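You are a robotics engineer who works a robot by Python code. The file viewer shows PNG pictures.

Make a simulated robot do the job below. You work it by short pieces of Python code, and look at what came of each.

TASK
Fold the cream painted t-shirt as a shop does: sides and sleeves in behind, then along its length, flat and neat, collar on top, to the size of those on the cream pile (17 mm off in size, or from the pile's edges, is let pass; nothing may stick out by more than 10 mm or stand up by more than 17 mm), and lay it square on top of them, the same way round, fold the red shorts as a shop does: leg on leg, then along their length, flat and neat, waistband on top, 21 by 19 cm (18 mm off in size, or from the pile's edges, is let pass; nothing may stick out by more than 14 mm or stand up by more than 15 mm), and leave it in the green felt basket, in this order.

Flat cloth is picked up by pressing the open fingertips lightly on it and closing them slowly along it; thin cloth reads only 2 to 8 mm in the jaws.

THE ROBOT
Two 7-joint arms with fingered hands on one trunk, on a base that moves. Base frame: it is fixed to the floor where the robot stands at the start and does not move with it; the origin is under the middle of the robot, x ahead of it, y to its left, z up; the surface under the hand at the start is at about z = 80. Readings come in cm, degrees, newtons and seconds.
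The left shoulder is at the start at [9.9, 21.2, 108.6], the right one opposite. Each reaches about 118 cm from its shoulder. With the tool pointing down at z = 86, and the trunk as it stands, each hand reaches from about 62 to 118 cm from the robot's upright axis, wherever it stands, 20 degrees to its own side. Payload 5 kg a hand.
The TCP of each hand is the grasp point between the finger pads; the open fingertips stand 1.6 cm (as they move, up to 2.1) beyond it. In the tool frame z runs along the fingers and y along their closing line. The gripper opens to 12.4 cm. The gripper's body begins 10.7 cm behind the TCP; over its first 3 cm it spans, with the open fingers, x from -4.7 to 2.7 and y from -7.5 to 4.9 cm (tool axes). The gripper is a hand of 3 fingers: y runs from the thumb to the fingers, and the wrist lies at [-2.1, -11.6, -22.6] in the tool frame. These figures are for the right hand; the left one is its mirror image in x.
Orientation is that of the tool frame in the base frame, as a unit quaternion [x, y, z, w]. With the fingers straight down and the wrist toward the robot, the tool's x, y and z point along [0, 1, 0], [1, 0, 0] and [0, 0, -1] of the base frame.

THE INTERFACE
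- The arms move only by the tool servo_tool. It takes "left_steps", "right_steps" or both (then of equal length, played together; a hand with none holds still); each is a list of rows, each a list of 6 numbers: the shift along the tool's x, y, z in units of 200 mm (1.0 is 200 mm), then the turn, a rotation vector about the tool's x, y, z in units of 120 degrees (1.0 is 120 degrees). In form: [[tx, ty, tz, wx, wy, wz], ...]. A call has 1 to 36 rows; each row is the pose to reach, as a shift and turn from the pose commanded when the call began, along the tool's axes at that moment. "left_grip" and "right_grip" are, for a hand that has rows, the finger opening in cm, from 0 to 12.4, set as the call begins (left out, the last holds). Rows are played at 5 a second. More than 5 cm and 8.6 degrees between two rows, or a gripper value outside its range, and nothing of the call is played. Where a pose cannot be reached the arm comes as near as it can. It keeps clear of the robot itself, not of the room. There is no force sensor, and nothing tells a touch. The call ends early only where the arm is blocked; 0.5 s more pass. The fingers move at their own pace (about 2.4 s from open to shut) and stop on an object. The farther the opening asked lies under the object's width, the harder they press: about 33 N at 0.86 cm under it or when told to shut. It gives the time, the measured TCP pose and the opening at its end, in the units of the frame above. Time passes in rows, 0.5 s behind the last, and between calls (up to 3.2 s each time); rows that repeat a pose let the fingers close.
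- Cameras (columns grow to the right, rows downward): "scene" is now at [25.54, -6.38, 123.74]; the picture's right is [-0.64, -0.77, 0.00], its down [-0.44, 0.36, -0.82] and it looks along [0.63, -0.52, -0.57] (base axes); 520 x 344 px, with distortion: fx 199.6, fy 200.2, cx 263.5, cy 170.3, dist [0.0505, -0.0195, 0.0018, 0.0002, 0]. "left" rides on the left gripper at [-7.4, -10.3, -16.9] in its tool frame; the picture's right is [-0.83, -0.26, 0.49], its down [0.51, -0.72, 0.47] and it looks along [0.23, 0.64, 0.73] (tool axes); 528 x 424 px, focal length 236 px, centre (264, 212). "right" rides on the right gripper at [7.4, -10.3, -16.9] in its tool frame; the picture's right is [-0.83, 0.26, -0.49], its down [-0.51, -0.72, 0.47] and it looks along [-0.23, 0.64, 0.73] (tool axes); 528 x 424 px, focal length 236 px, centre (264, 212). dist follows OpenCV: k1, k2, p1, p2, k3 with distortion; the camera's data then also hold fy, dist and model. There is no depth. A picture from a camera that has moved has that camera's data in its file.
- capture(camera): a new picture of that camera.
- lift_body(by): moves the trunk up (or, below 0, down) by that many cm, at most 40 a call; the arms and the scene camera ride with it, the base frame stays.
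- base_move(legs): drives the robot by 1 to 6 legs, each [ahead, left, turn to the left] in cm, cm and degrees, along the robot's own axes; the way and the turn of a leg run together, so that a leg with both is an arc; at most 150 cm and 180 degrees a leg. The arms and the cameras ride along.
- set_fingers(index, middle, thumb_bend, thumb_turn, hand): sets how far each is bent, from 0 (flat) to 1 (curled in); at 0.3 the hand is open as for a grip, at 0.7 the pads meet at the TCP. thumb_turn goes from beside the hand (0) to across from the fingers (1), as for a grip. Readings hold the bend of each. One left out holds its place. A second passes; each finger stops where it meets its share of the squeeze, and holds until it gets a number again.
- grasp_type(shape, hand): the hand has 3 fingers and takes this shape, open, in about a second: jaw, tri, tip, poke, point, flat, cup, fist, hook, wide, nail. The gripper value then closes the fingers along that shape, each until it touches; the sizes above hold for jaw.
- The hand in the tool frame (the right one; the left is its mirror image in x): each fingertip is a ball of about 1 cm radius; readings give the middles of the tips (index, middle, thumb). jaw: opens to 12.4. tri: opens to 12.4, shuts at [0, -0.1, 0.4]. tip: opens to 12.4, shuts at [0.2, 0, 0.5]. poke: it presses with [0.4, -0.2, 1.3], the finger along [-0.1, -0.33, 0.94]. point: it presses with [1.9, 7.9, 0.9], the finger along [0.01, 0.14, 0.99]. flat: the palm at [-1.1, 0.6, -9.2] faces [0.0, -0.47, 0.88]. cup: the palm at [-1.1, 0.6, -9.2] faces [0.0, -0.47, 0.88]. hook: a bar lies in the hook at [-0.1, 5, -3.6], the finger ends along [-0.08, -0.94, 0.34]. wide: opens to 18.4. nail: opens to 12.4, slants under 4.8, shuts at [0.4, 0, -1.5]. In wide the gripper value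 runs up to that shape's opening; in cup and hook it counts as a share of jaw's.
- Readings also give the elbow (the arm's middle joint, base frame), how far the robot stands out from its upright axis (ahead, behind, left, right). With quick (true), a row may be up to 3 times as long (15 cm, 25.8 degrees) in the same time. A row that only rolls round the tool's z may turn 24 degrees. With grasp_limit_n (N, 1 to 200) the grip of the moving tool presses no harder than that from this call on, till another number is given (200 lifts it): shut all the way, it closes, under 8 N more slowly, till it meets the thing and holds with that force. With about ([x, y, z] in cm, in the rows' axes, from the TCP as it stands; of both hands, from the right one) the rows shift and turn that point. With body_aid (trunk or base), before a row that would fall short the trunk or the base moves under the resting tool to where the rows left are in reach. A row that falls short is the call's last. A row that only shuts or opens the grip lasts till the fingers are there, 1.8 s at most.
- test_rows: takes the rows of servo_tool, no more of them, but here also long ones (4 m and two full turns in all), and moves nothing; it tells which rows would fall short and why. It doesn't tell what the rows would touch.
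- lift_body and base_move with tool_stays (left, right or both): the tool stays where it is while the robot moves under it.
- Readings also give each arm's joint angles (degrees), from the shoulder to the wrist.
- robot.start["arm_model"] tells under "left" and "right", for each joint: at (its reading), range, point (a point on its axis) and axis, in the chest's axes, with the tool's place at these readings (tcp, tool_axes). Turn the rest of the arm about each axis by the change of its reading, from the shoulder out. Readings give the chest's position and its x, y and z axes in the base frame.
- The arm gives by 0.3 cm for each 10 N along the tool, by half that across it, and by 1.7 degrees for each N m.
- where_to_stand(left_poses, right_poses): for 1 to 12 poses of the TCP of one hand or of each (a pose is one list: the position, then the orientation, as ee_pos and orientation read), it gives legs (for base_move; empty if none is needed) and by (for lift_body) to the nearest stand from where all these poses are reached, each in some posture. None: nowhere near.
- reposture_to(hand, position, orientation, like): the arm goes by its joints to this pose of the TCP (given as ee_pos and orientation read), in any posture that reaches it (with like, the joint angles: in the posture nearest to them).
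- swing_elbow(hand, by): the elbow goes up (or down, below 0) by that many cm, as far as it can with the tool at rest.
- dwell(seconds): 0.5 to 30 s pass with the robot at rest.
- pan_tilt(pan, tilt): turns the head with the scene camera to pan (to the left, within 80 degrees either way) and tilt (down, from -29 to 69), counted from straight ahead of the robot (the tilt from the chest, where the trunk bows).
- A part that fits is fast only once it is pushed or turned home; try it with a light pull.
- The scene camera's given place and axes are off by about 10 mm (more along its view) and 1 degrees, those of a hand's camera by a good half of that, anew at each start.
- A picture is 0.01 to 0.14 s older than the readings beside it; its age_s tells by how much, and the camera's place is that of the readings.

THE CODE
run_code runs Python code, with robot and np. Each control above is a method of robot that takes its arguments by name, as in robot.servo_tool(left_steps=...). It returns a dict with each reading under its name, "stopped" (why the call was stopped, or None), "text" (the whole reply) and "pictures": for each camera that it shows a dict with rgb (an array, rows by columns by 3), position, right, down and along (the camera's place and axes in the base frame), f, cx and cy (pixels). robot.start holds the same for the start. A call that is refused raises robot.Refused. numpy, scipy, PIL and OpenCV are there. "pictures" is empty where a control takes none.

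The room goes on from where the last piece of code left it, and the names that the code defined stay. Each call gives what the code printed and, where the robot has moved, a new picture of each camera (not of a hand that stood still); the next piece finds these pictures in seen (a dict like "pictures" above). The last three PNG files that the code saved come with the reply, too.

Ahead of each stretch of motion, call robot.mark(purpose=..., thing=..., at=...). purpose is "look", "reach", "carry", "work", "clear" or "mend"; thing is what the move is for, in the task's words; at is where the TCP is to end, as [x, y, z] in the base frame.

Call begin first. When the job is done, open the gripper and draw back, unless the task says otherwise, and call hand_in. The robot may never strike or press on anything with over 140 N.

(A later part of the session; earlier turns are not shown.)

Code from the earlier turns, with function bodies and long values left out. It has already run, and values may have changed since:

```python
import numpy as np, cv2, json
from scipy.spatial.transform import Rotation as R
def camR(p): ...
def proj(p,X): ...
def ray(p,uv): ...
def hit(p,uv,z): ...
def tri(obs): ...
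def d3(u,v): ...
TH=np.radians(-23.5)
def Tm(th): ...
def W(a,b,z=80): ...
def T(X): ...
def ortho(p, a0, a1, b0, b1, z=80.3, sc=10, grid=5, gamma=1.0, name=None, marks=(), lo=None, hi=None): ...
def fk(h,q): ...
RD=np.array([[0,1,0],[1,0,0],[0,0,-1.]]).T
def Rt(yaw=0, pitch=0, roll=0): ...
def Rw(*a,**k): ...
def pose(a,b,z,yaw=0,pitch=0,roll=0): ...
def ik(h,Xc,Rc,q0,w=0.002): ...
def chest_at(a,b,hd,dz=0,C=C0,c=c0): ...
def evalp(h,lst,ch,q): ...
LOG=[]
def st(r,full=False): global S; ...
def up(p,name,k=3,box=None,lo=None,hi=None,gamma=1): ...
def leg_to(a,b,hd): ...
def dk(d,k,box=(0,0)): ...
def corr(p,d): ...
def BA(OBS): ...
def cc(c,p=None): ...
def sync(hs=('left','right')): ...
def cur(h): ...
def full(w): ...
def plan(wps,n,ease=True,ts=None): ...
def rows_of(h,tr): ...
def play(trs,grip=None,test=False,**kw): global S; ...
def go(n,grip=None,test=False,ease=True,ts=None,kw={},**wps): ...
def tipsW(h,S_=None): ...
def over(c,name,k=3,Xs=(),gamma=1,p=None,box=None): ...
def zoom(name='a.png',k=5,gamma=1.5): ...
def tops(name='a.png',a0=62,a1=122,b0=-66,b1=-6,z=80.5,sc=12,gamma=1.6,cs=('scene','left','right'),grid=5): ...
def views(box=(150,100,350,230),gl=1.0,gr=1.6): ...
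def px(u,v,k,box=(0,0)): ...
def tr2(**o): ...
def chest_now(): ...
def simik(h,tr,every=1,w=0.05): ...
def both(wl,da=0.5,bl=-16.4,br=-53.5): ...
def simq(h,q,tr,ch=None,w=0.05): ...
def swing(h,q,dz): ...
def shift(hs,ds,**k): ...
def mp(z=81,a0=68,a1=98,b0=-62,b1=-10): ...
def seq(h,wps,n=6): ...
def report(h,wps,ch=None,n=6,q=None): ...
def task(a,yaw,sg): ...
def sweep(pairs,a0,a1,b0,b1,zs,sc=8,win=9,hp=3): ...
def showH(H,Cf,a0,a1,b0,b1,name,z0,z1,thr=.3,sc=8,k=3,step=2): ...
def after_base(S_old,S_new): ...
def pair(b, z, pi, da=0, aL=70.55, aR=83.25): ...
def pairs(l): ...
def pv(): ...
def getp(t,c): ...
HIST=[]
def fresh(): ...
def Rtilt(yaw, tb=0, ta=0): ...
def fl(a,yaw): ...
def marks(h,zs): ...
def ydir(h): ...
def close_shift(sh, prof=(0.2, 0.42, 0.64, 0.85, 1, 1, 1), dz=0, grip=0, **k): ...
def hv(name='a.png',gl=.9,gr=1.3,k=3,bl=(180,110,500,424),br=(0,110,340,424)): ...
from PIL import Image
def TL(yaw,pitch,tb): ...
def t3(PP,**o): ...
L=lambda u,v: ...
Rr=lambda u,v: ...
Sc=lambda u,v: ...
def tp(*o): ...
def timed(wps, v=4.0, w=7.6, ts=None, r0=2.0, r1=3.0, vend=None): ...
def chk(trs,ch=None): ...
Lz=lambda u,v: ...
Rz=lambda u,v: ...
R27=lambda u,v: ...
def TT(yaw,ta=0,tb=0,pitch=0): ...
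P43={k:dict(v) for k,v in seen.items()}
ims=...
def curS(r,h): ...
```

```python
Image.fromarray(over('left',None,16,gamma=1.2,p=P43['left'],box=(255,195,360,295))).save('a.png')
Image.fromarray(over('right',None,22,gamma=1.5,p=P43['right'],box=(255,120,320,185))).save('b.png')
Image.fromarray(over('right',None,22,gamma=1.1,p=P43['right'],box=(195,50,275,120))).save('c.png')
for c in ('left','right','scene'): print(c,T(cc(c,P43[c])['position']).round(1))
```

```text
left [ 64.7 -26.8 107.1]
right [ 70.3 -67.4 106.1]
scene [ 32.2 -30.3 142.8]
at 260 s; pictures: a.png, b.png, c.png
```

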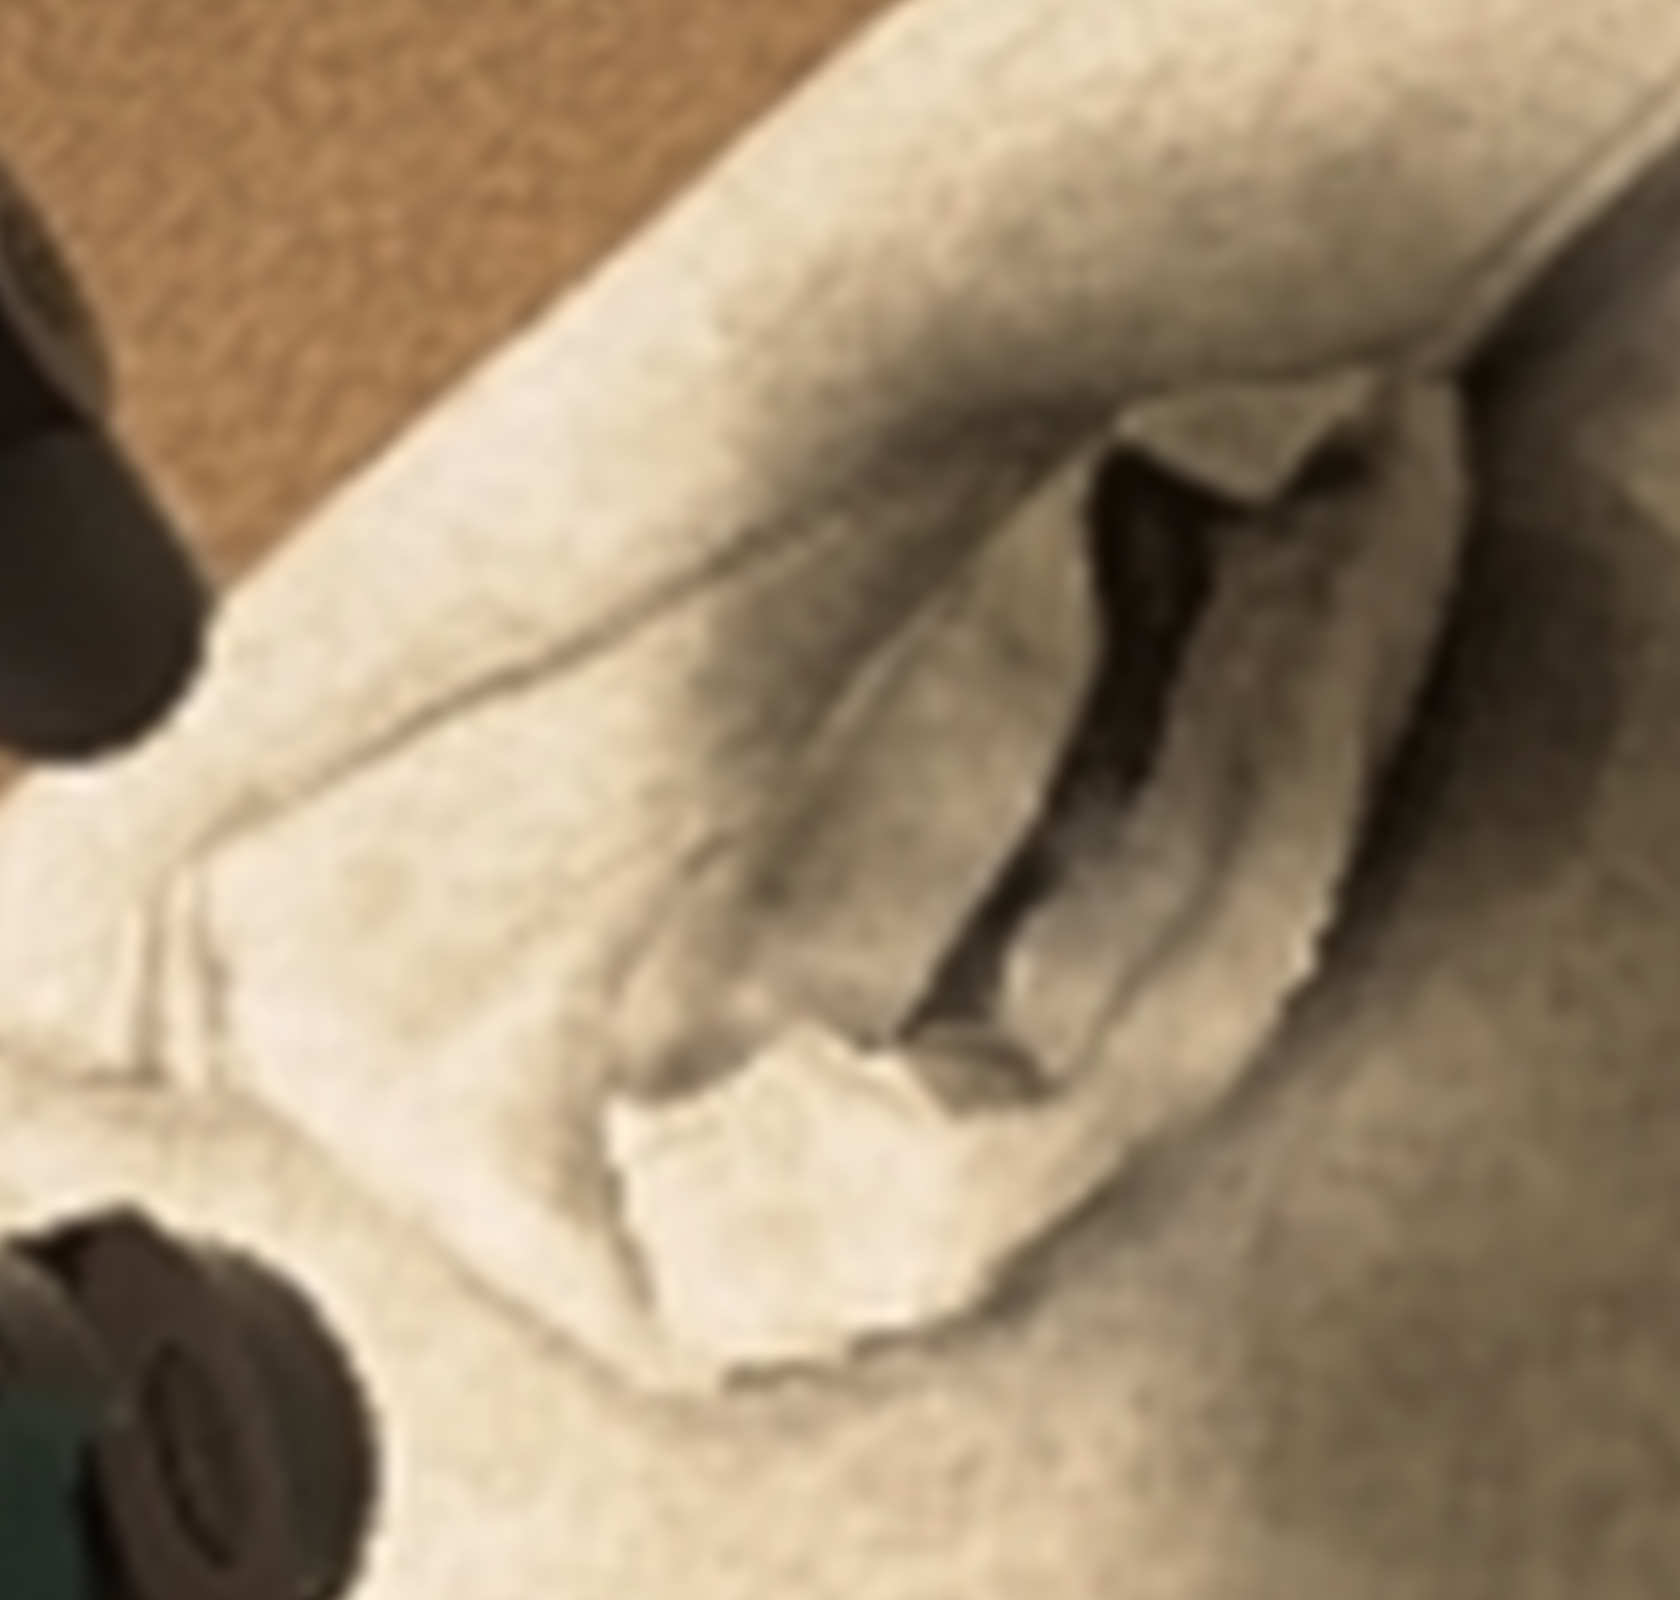

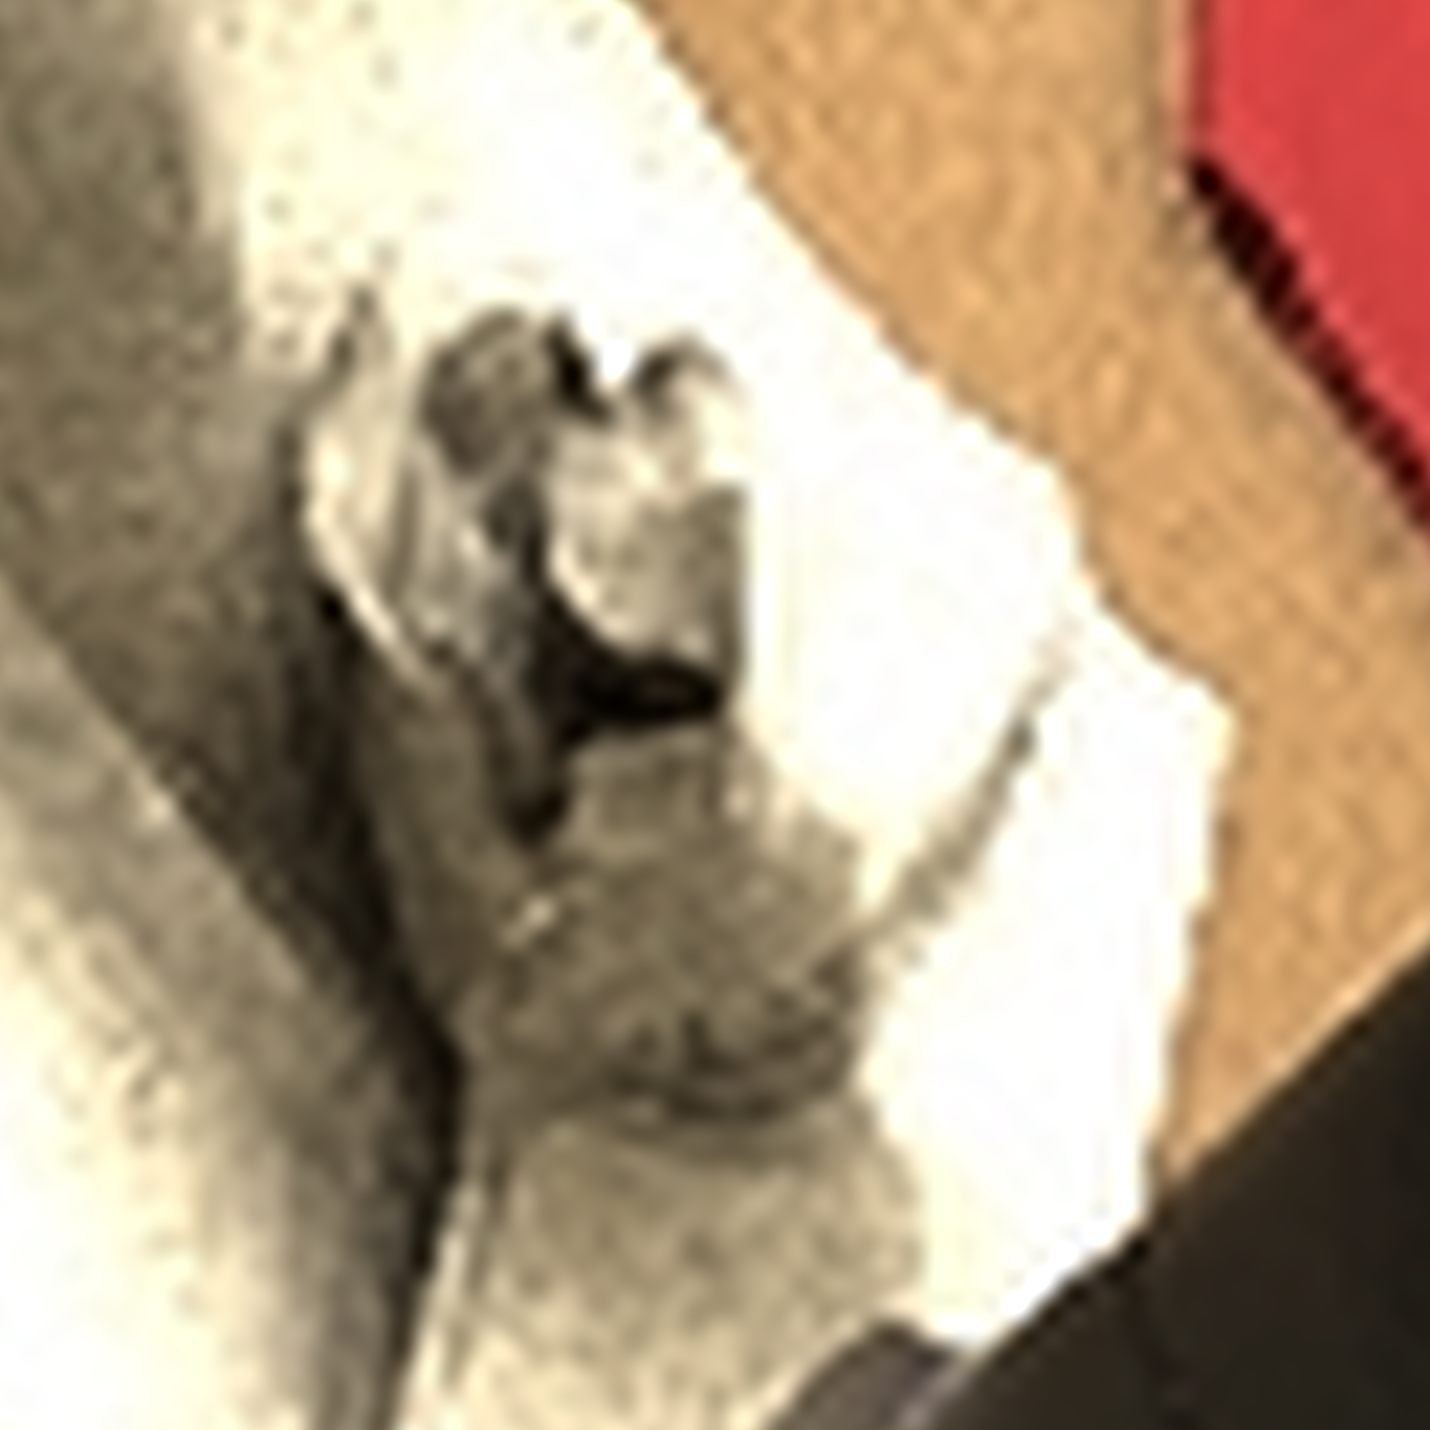

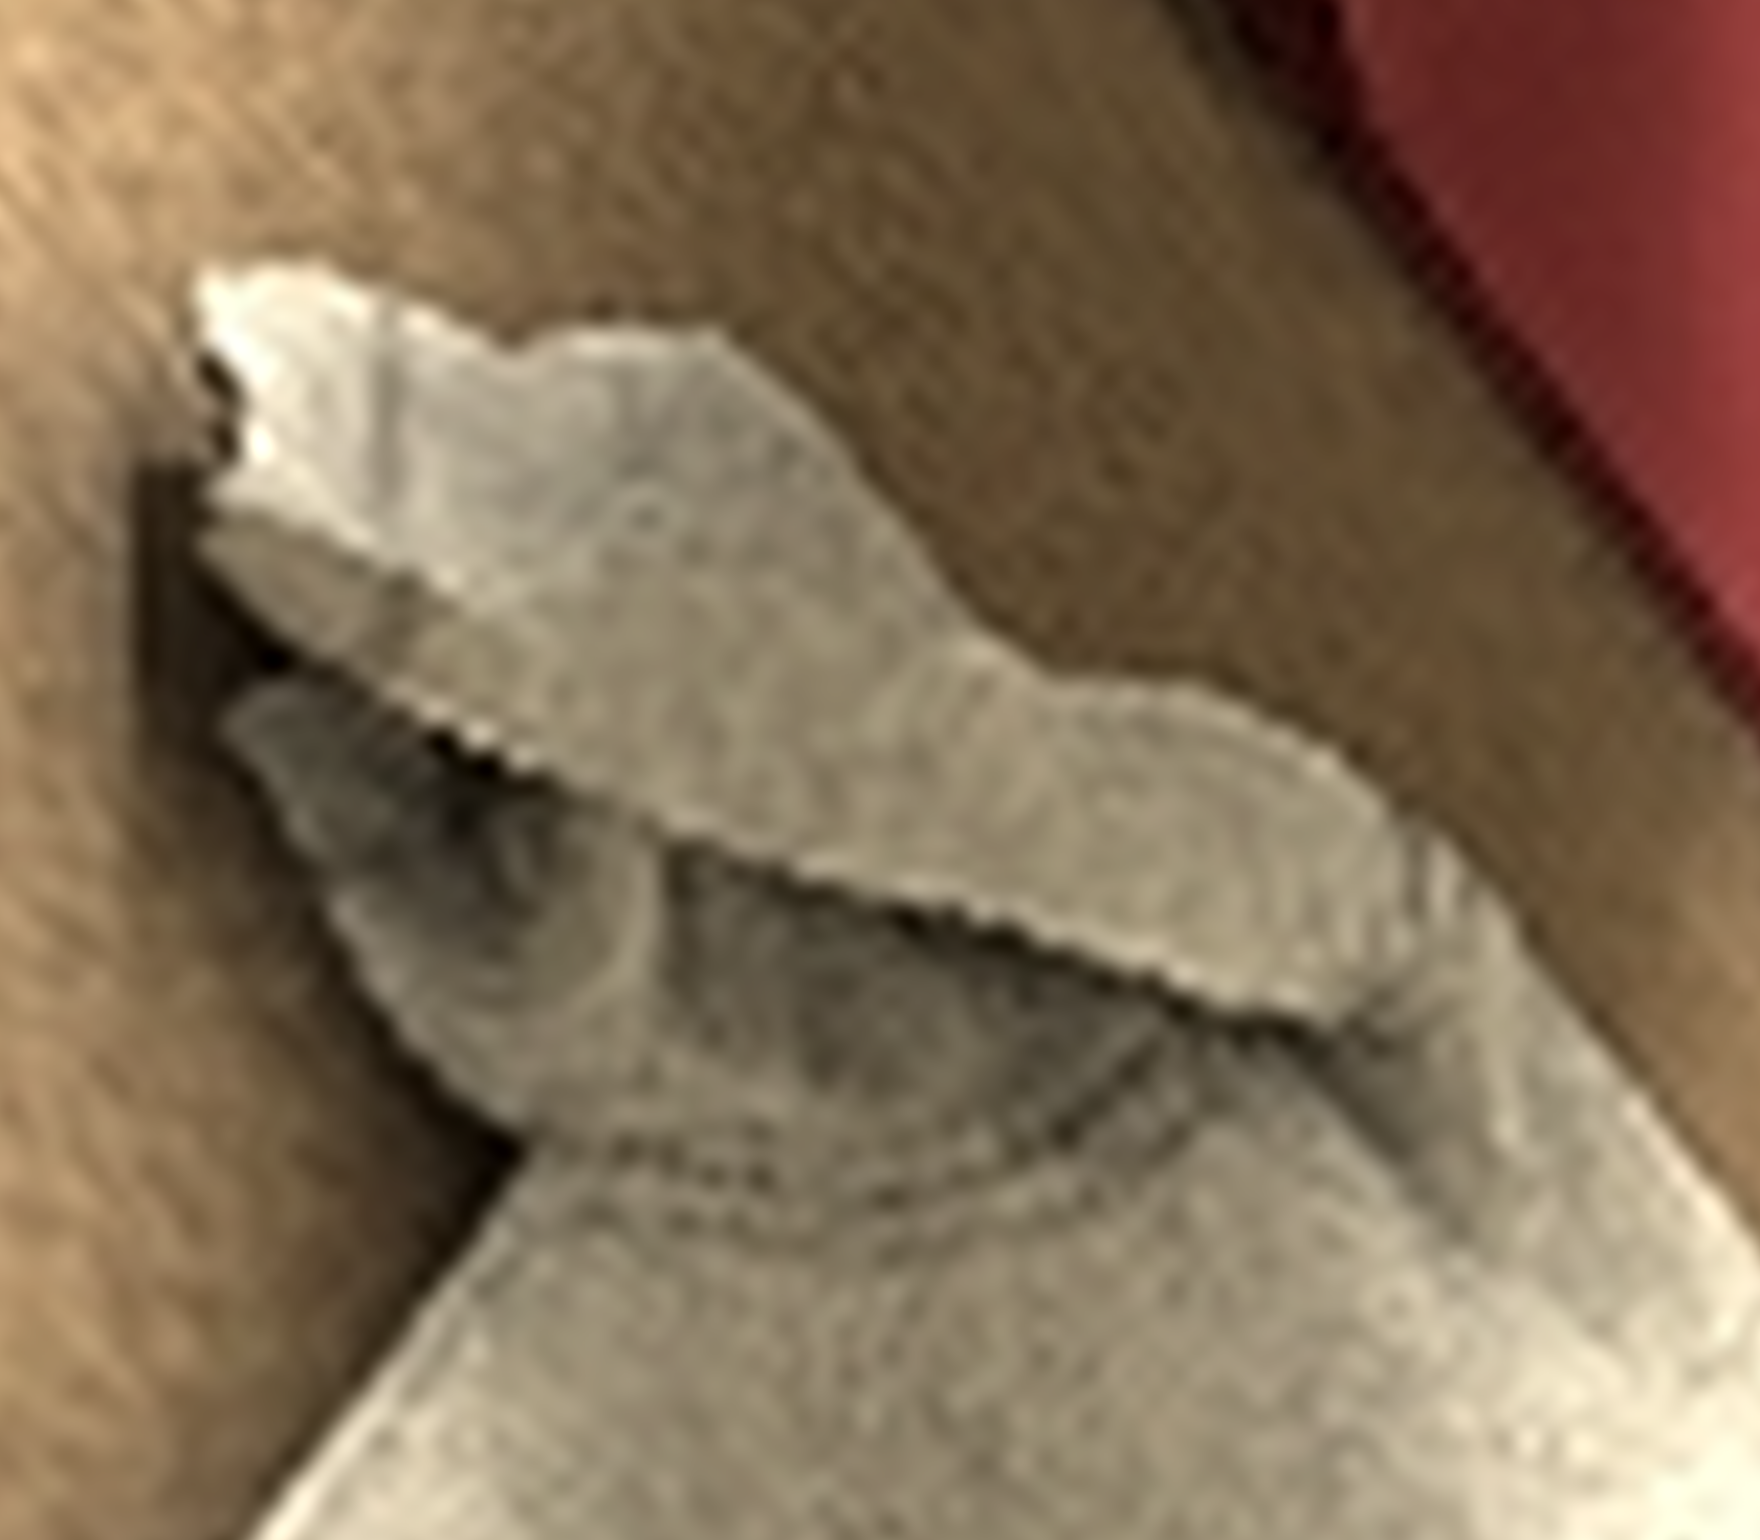

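```python
D=sorted([(r['right_gripper_width'],r['right_fingertips']) for r in LOG if 'right_fingertips' in r]+[(r['left_gripper_width'],[[-t[0],t[1],t[2]] for t in r['left_fingertips']]) for r in LOG if 'left_fingertips' in r])
last=-1
for w,t in D:
    if w-last>0.45: print(w,t); last=w
L_=P43['left'];R_=P43['right']
print('bowl tip patch',tp((P43,'left',px(810,1030,16,(255,195))),(P43,'right',px(545,315,22,(255,120)))))
print('bowl under corner',tp((P43,'left',px(1120,425,16,(255,195))),(P43,'right',px(730,715,22,(255,120)))))
print('armpit far',tp((P43,'left',px(1460,370,16,(255,195))),(P43,'right',px(465,1110,22,(255,120)))))
print('near cuff tip',tp((P43,'left',(1467/3-.5,1137/3-.5)),(P43,'right',px(200,545,22,(195,50)))))
print('near cuff fold',tp((P43,'left',(1430/3-.5,1268/3-.5)),(P43,'right',px(195,275,22,(195,50)))))
print('near shoulder',tp((P43,'left',(968/3-.5,1008/3-.5)),(P43,'right',px(1340,1020,22,(195,50)))))
print('near armpit',tp((P43,'left',(1328/3-.5,962/3-.5)),(P43,'right',px(522,1150,22,(195,50)))))
```

```text
0.0 [[0.75, 1.14, 0.58], [-1.59, 0.68, 0.55], [0.01, -1.23, 0.43]]
0.53 [[0.9, 0.92, 0.44], [-1.61, 1.23, 0.47], [-0.01, -1.61, 0.46]]
1.2 [[0.8, 0.54, 0.63], [-1.51, 0.34, 0.54], [-0.02, -3.7, 0.36]]
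1.76 [[0.73, 1.47, 0.37], [-1.64, 1.71, 0.44], [0.01, -2.11, 0.29]]
2.38 [[0.87, 2.35, 0.46], [-1.61, 2.31, 0.5], [0.02, -2.04, 0.35]]
3.03 [[0.81, 1.34, 0.09], [-1.6, 2.11, 0.31], [0.19, -0.99, -0.15]]
3.5 [[0.79, 2.77, 0.46], [-1.59, 2.7, 0.46], [-0.03, -2.85, 0.31]]
3.95 [[0.83, 2.78, 0.57], [-1.46, 2.77, 0.48], [-0.0, -2.88, 0.27]]
4.4 [[0.94, 3.39, 0.51], [-1.58, 3.14, 0.6], [-0.01, -3.32, 0.4]]
4.87 [[0.91, 3.36, 0.49], [-1.51, 3.42, 0.52], [-0.06, -3.5, 0.41]]
5.4 [[0.98, 3.67, 0.41], [-1.56, 3.72, 0.49], [0.03, -3.79, 0.41]]
8.57 [[0.8, 5.33, 0.61], [-1.57, 5.34, 0.52], [0.11, -5.31, 0.35]]
9.58 [[0.9, 5.61, 0.48], [-1.52, 5.76, 0.49], [0.03, -5.8, 0.38]]
12.36 [[0.89, 7.13, 0.35], [-1.57, 7.22, 0.52], [-0.04, -7.23, 0.22]]
bowl tip patch ([84.39, -24.13, 82.85], [[2.4, 2.4], [2.0, 0.4]])
bowl under corner ([86.38, -29.15, 84.32], [[0.1, 0.2], [0.2, 0.0]])
armpit far ([87.22, -31.83, 81.33], [[-0.1, -0.1], [-0.0, -0.0]])
near cuff tip ([67.38, -29.52, 81.47], [[0.9, 0.8], [0.3, 0.3]])
near cuff fold ([66.04, -26.85, 81.26], [[1.9, 1.9], [0.6, 0.6]])
near shoulder ([76.21, -20.76, 81.92], [[2.0, 2.3], [1.3, 0.6]])
near armpit ([71.76, -30.45, 80.77], [[1.0, 0.8], [0.5, 0.3]])
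at 260 s; pictures: none, as the robot has not moved
```

```python
trs=timed({'left':[(86,-25.5,90,-15,4,0),(90.6,-28,86.5,-16,0,0),(90.6,-28,84.5,-16,-2,0),(90.5,-28,83.2,-16,-2,0),(90.4,-27.95,82.5,-16,-2,0),(90.4,-27.95,82.2,-16,-2,0)],
 'right':[(92,-51,89,90,0,-6),(95.6,-48.6,85.6,90,-1,0),(95.0,-48.6,84.1,90,-2,0),(92.3,-48.6,84.1,90,-2,0),(90.2,-48.6,83.3,90,-2,0),(89.5,-48.6,82.2,90,-2,0)]},v=1.8,vend=0.6,ts=[.25,.45,.55,.72,.88,1])
chk(trs)
robot.mark(purpose='work',thing='cream painted t-shirt',at=[float(x) for x in W(89.5,-48.6,82.2)])
play(trs,grip=0.5)
```

```text
left 19 rows; maxstep 3.0 |q6|min 44.0 err 0.1 marg 22.0 end [ 111.   28. -117.   92.   49.  -44.   73.] elb [ 61.  11. 126.]
right 19 rows; maxstep 5.0 |q6|min 60.0 err 0.1 marg 39.0 end [ 80.  38. -63.  72.  96. -72. -67.] elb [ 52. -78. 109.]
t 264.2 stopped None wall 31s ["left joints allow a turn about the tool's z of", "right joints allow a turn about the tool's z of"]
  left [ 90.47 -27.76  82.2 ] err [0.07 0.19 0.  ] rot [-0.2  0.1 -0.1] w 0.35 tipz [81.67 81.57 81.8 ] tips [[-0.86, 1.13, 0.49], [1.59, 1.25, 0.59], [0.04, -1.25, 0.44]] elb [ 61.  10. 127.] q [ 113.   27. -120.   92.   50.  -43.   74.]
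  right [ 89.61 -48.77  82.24] err [ 0.11 -0.17  0.04] rot [-0.  -0.1 -0.2] w 0.52 tipz [81.72 81.72 82.07] tips [[0.76, 1.19, 0.48], [-1.55, 1.22, 0.48], [0.05, -1.27, 0.21]] elb [ 51. -78. 109.] q [ 80.  38. -63.  72.  97. -72. -68.]
at 264 s; pictures: scene, right, left
```

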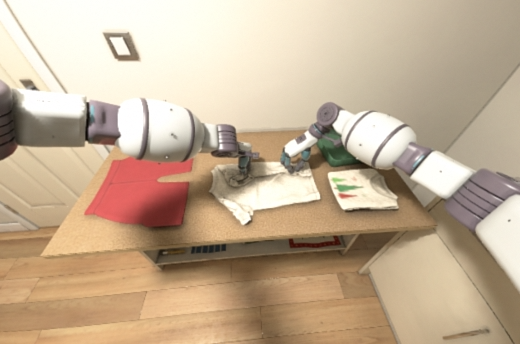

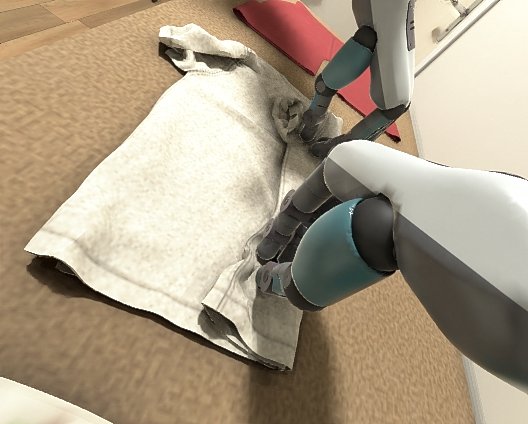

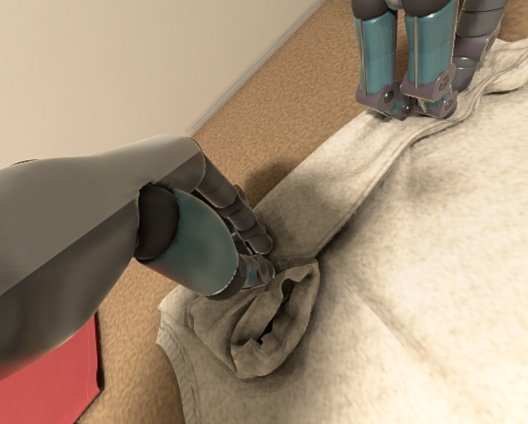

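```python
fresh(); P44={k:dict(v) for k,v in seen.items()}
Image.fromarray(over('right',None,6,gamma=1.5,box=(10,180,330,390))).save('a.png')
Image.fromarray(over('left',None,9,gamma=.9,box=(160,215,350,395))).save('b.png')
Image.fromarray(over('right',None,9,gamma=1.2,box=(150,15,350,175))).save('c.png')
```

```text
at 264 s; pictures: a.png, b.png, c.png
```

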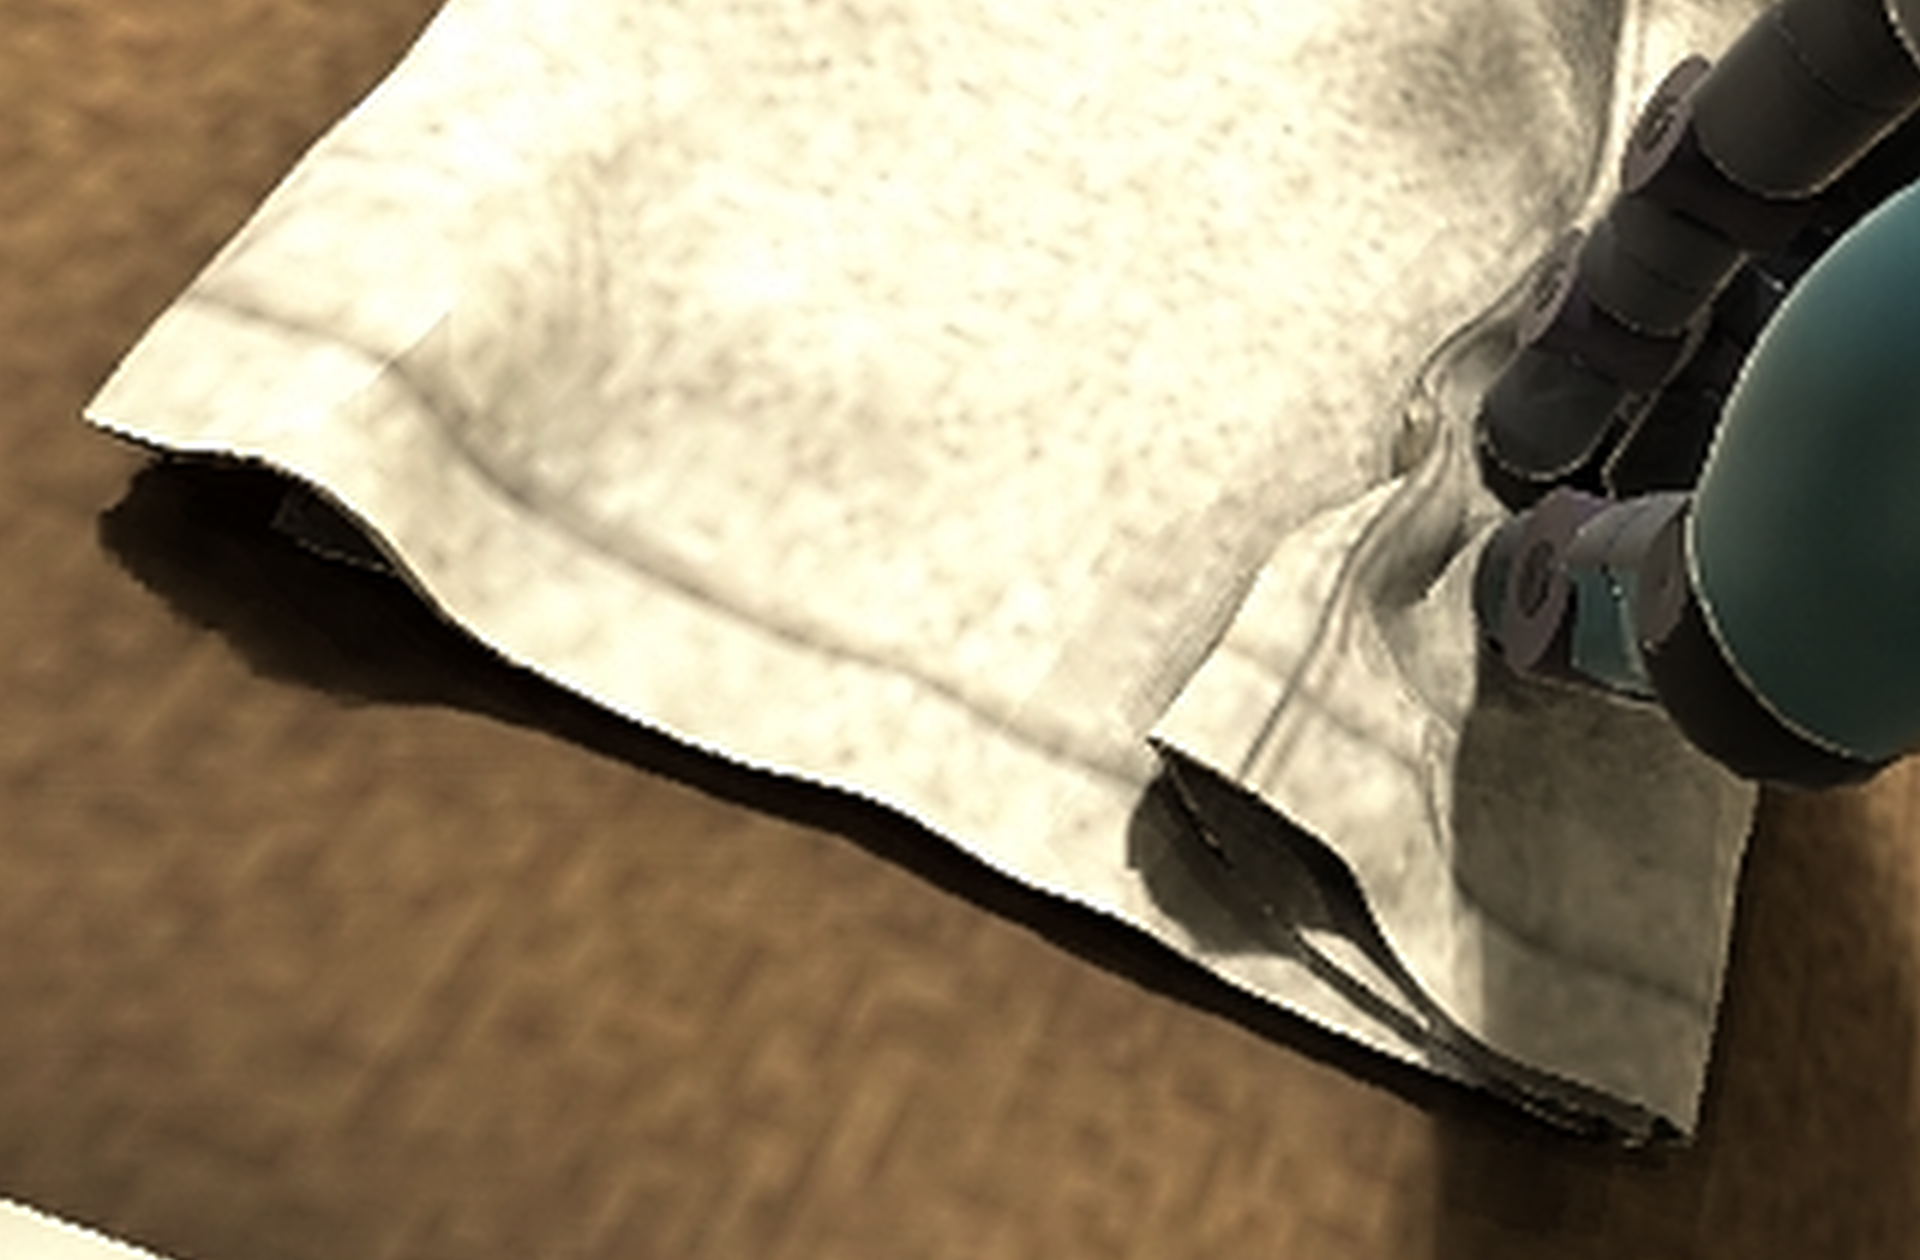

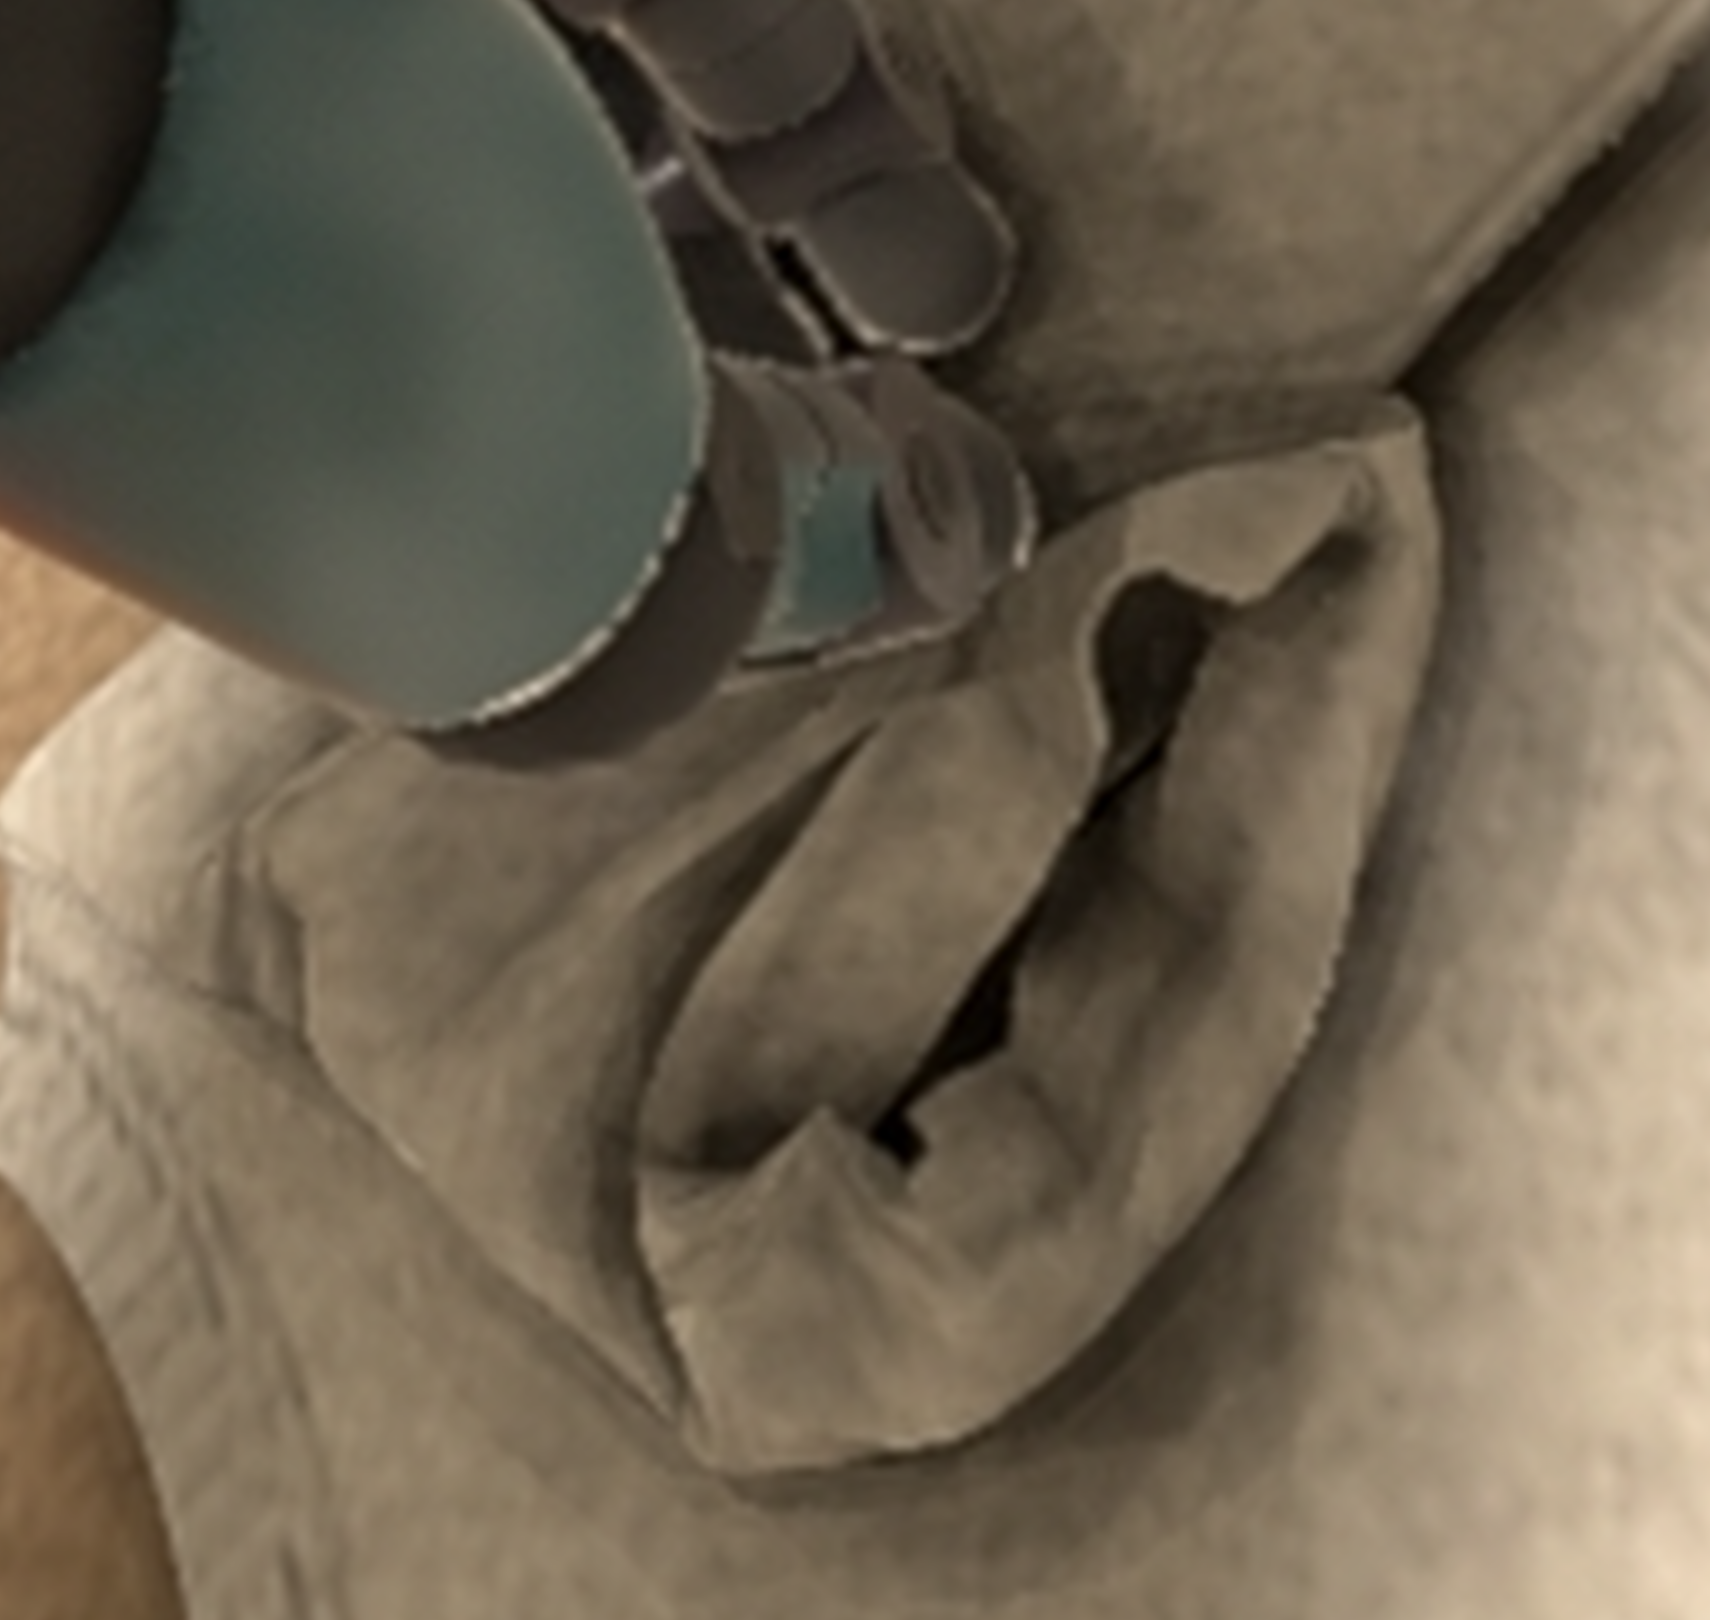

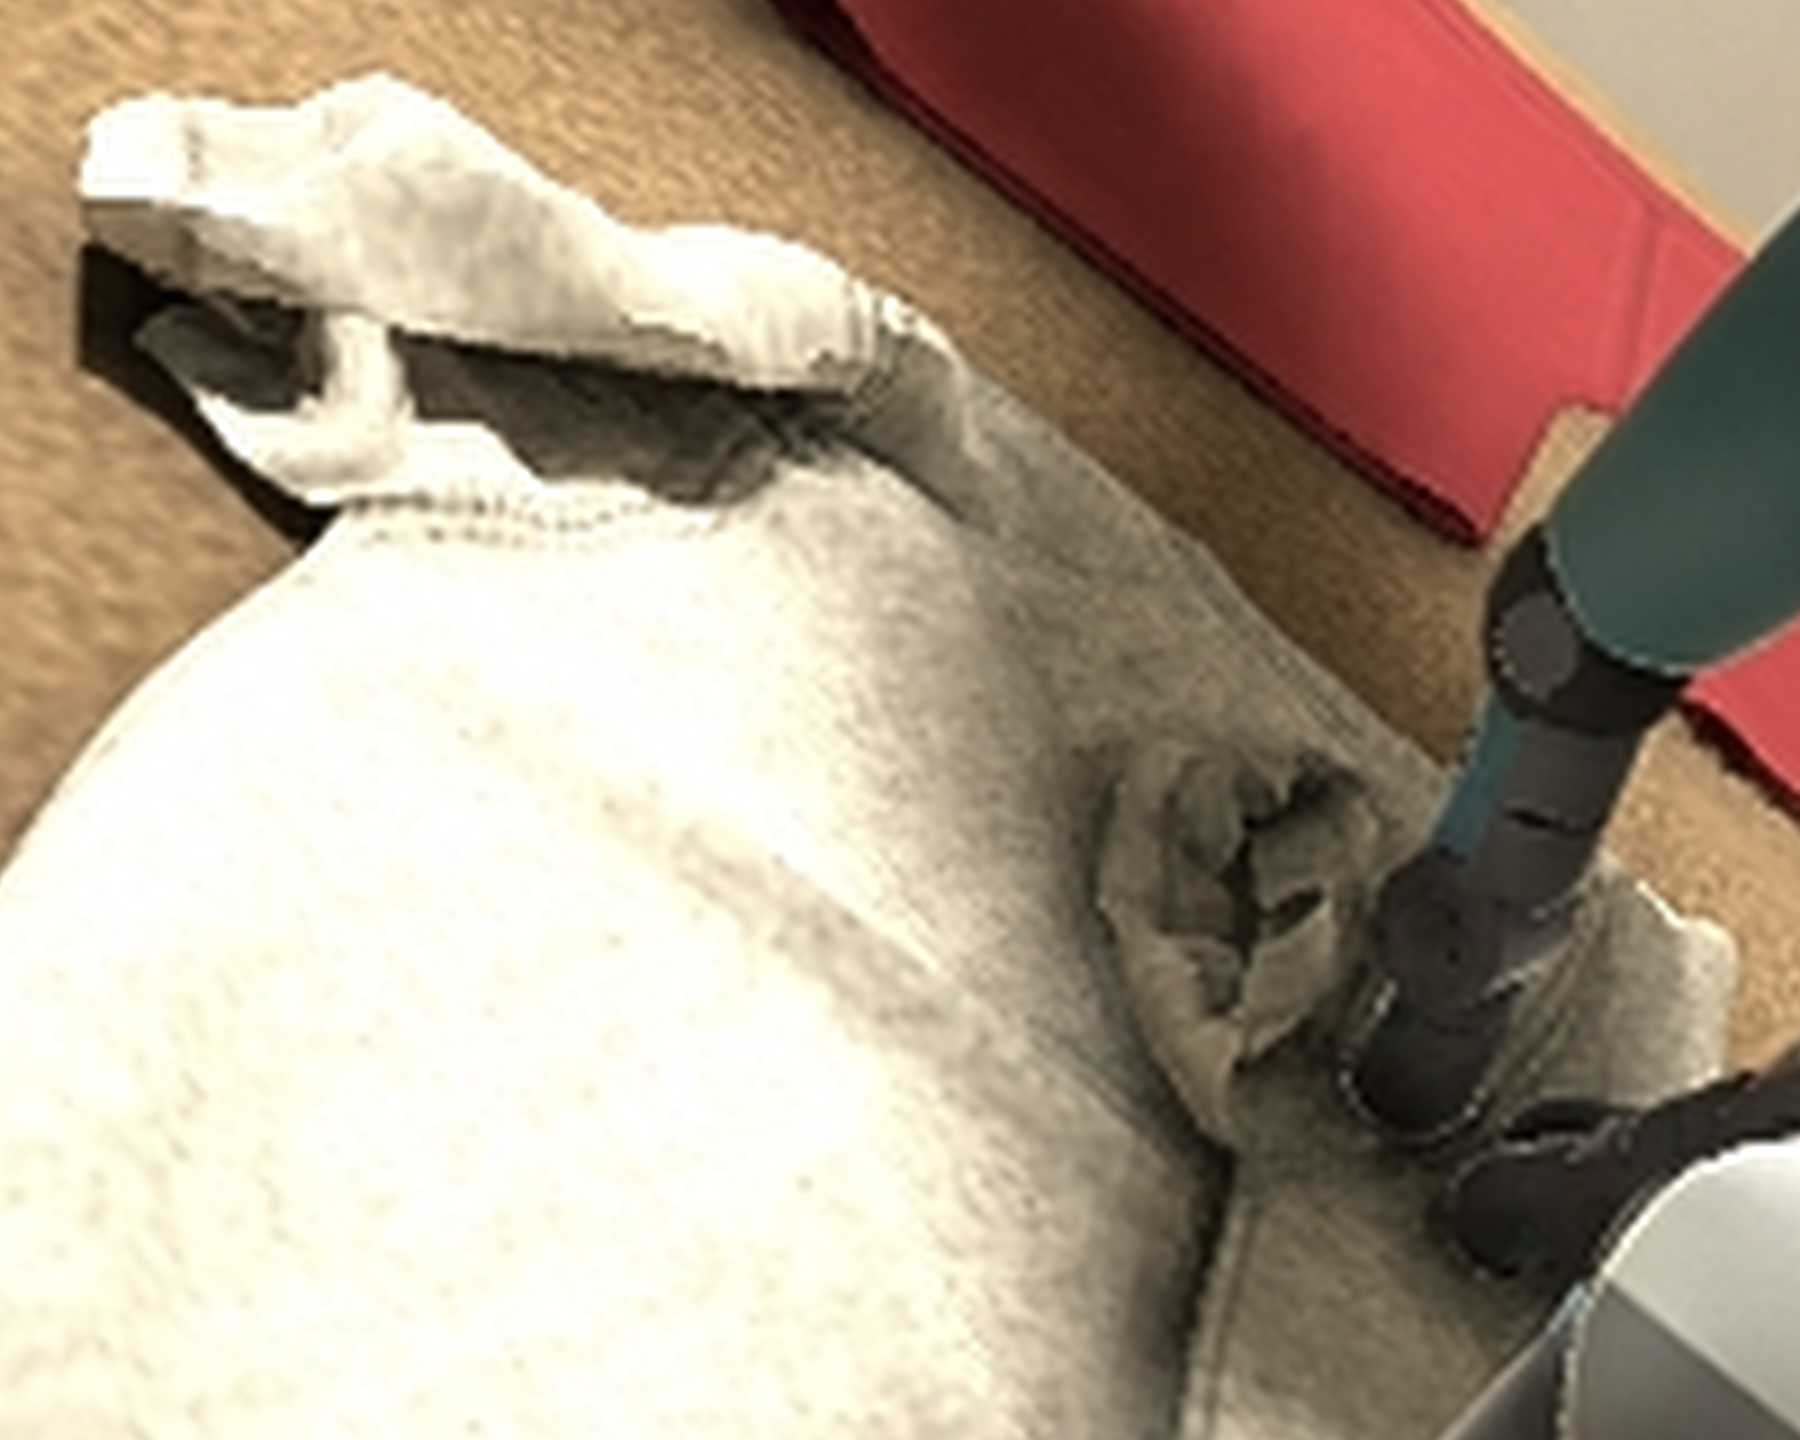

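```python
im=P44['right']['rgb'][235:310,15:115].astype(float)
im=np.clip(im/90,0,1)**.6*255
Image.fromarray(im.astype(np.uint8)).resize((1800,1350),Image.BICUBIC).save('a.png')
```

```text
at 264 s; pictures: a.png
```

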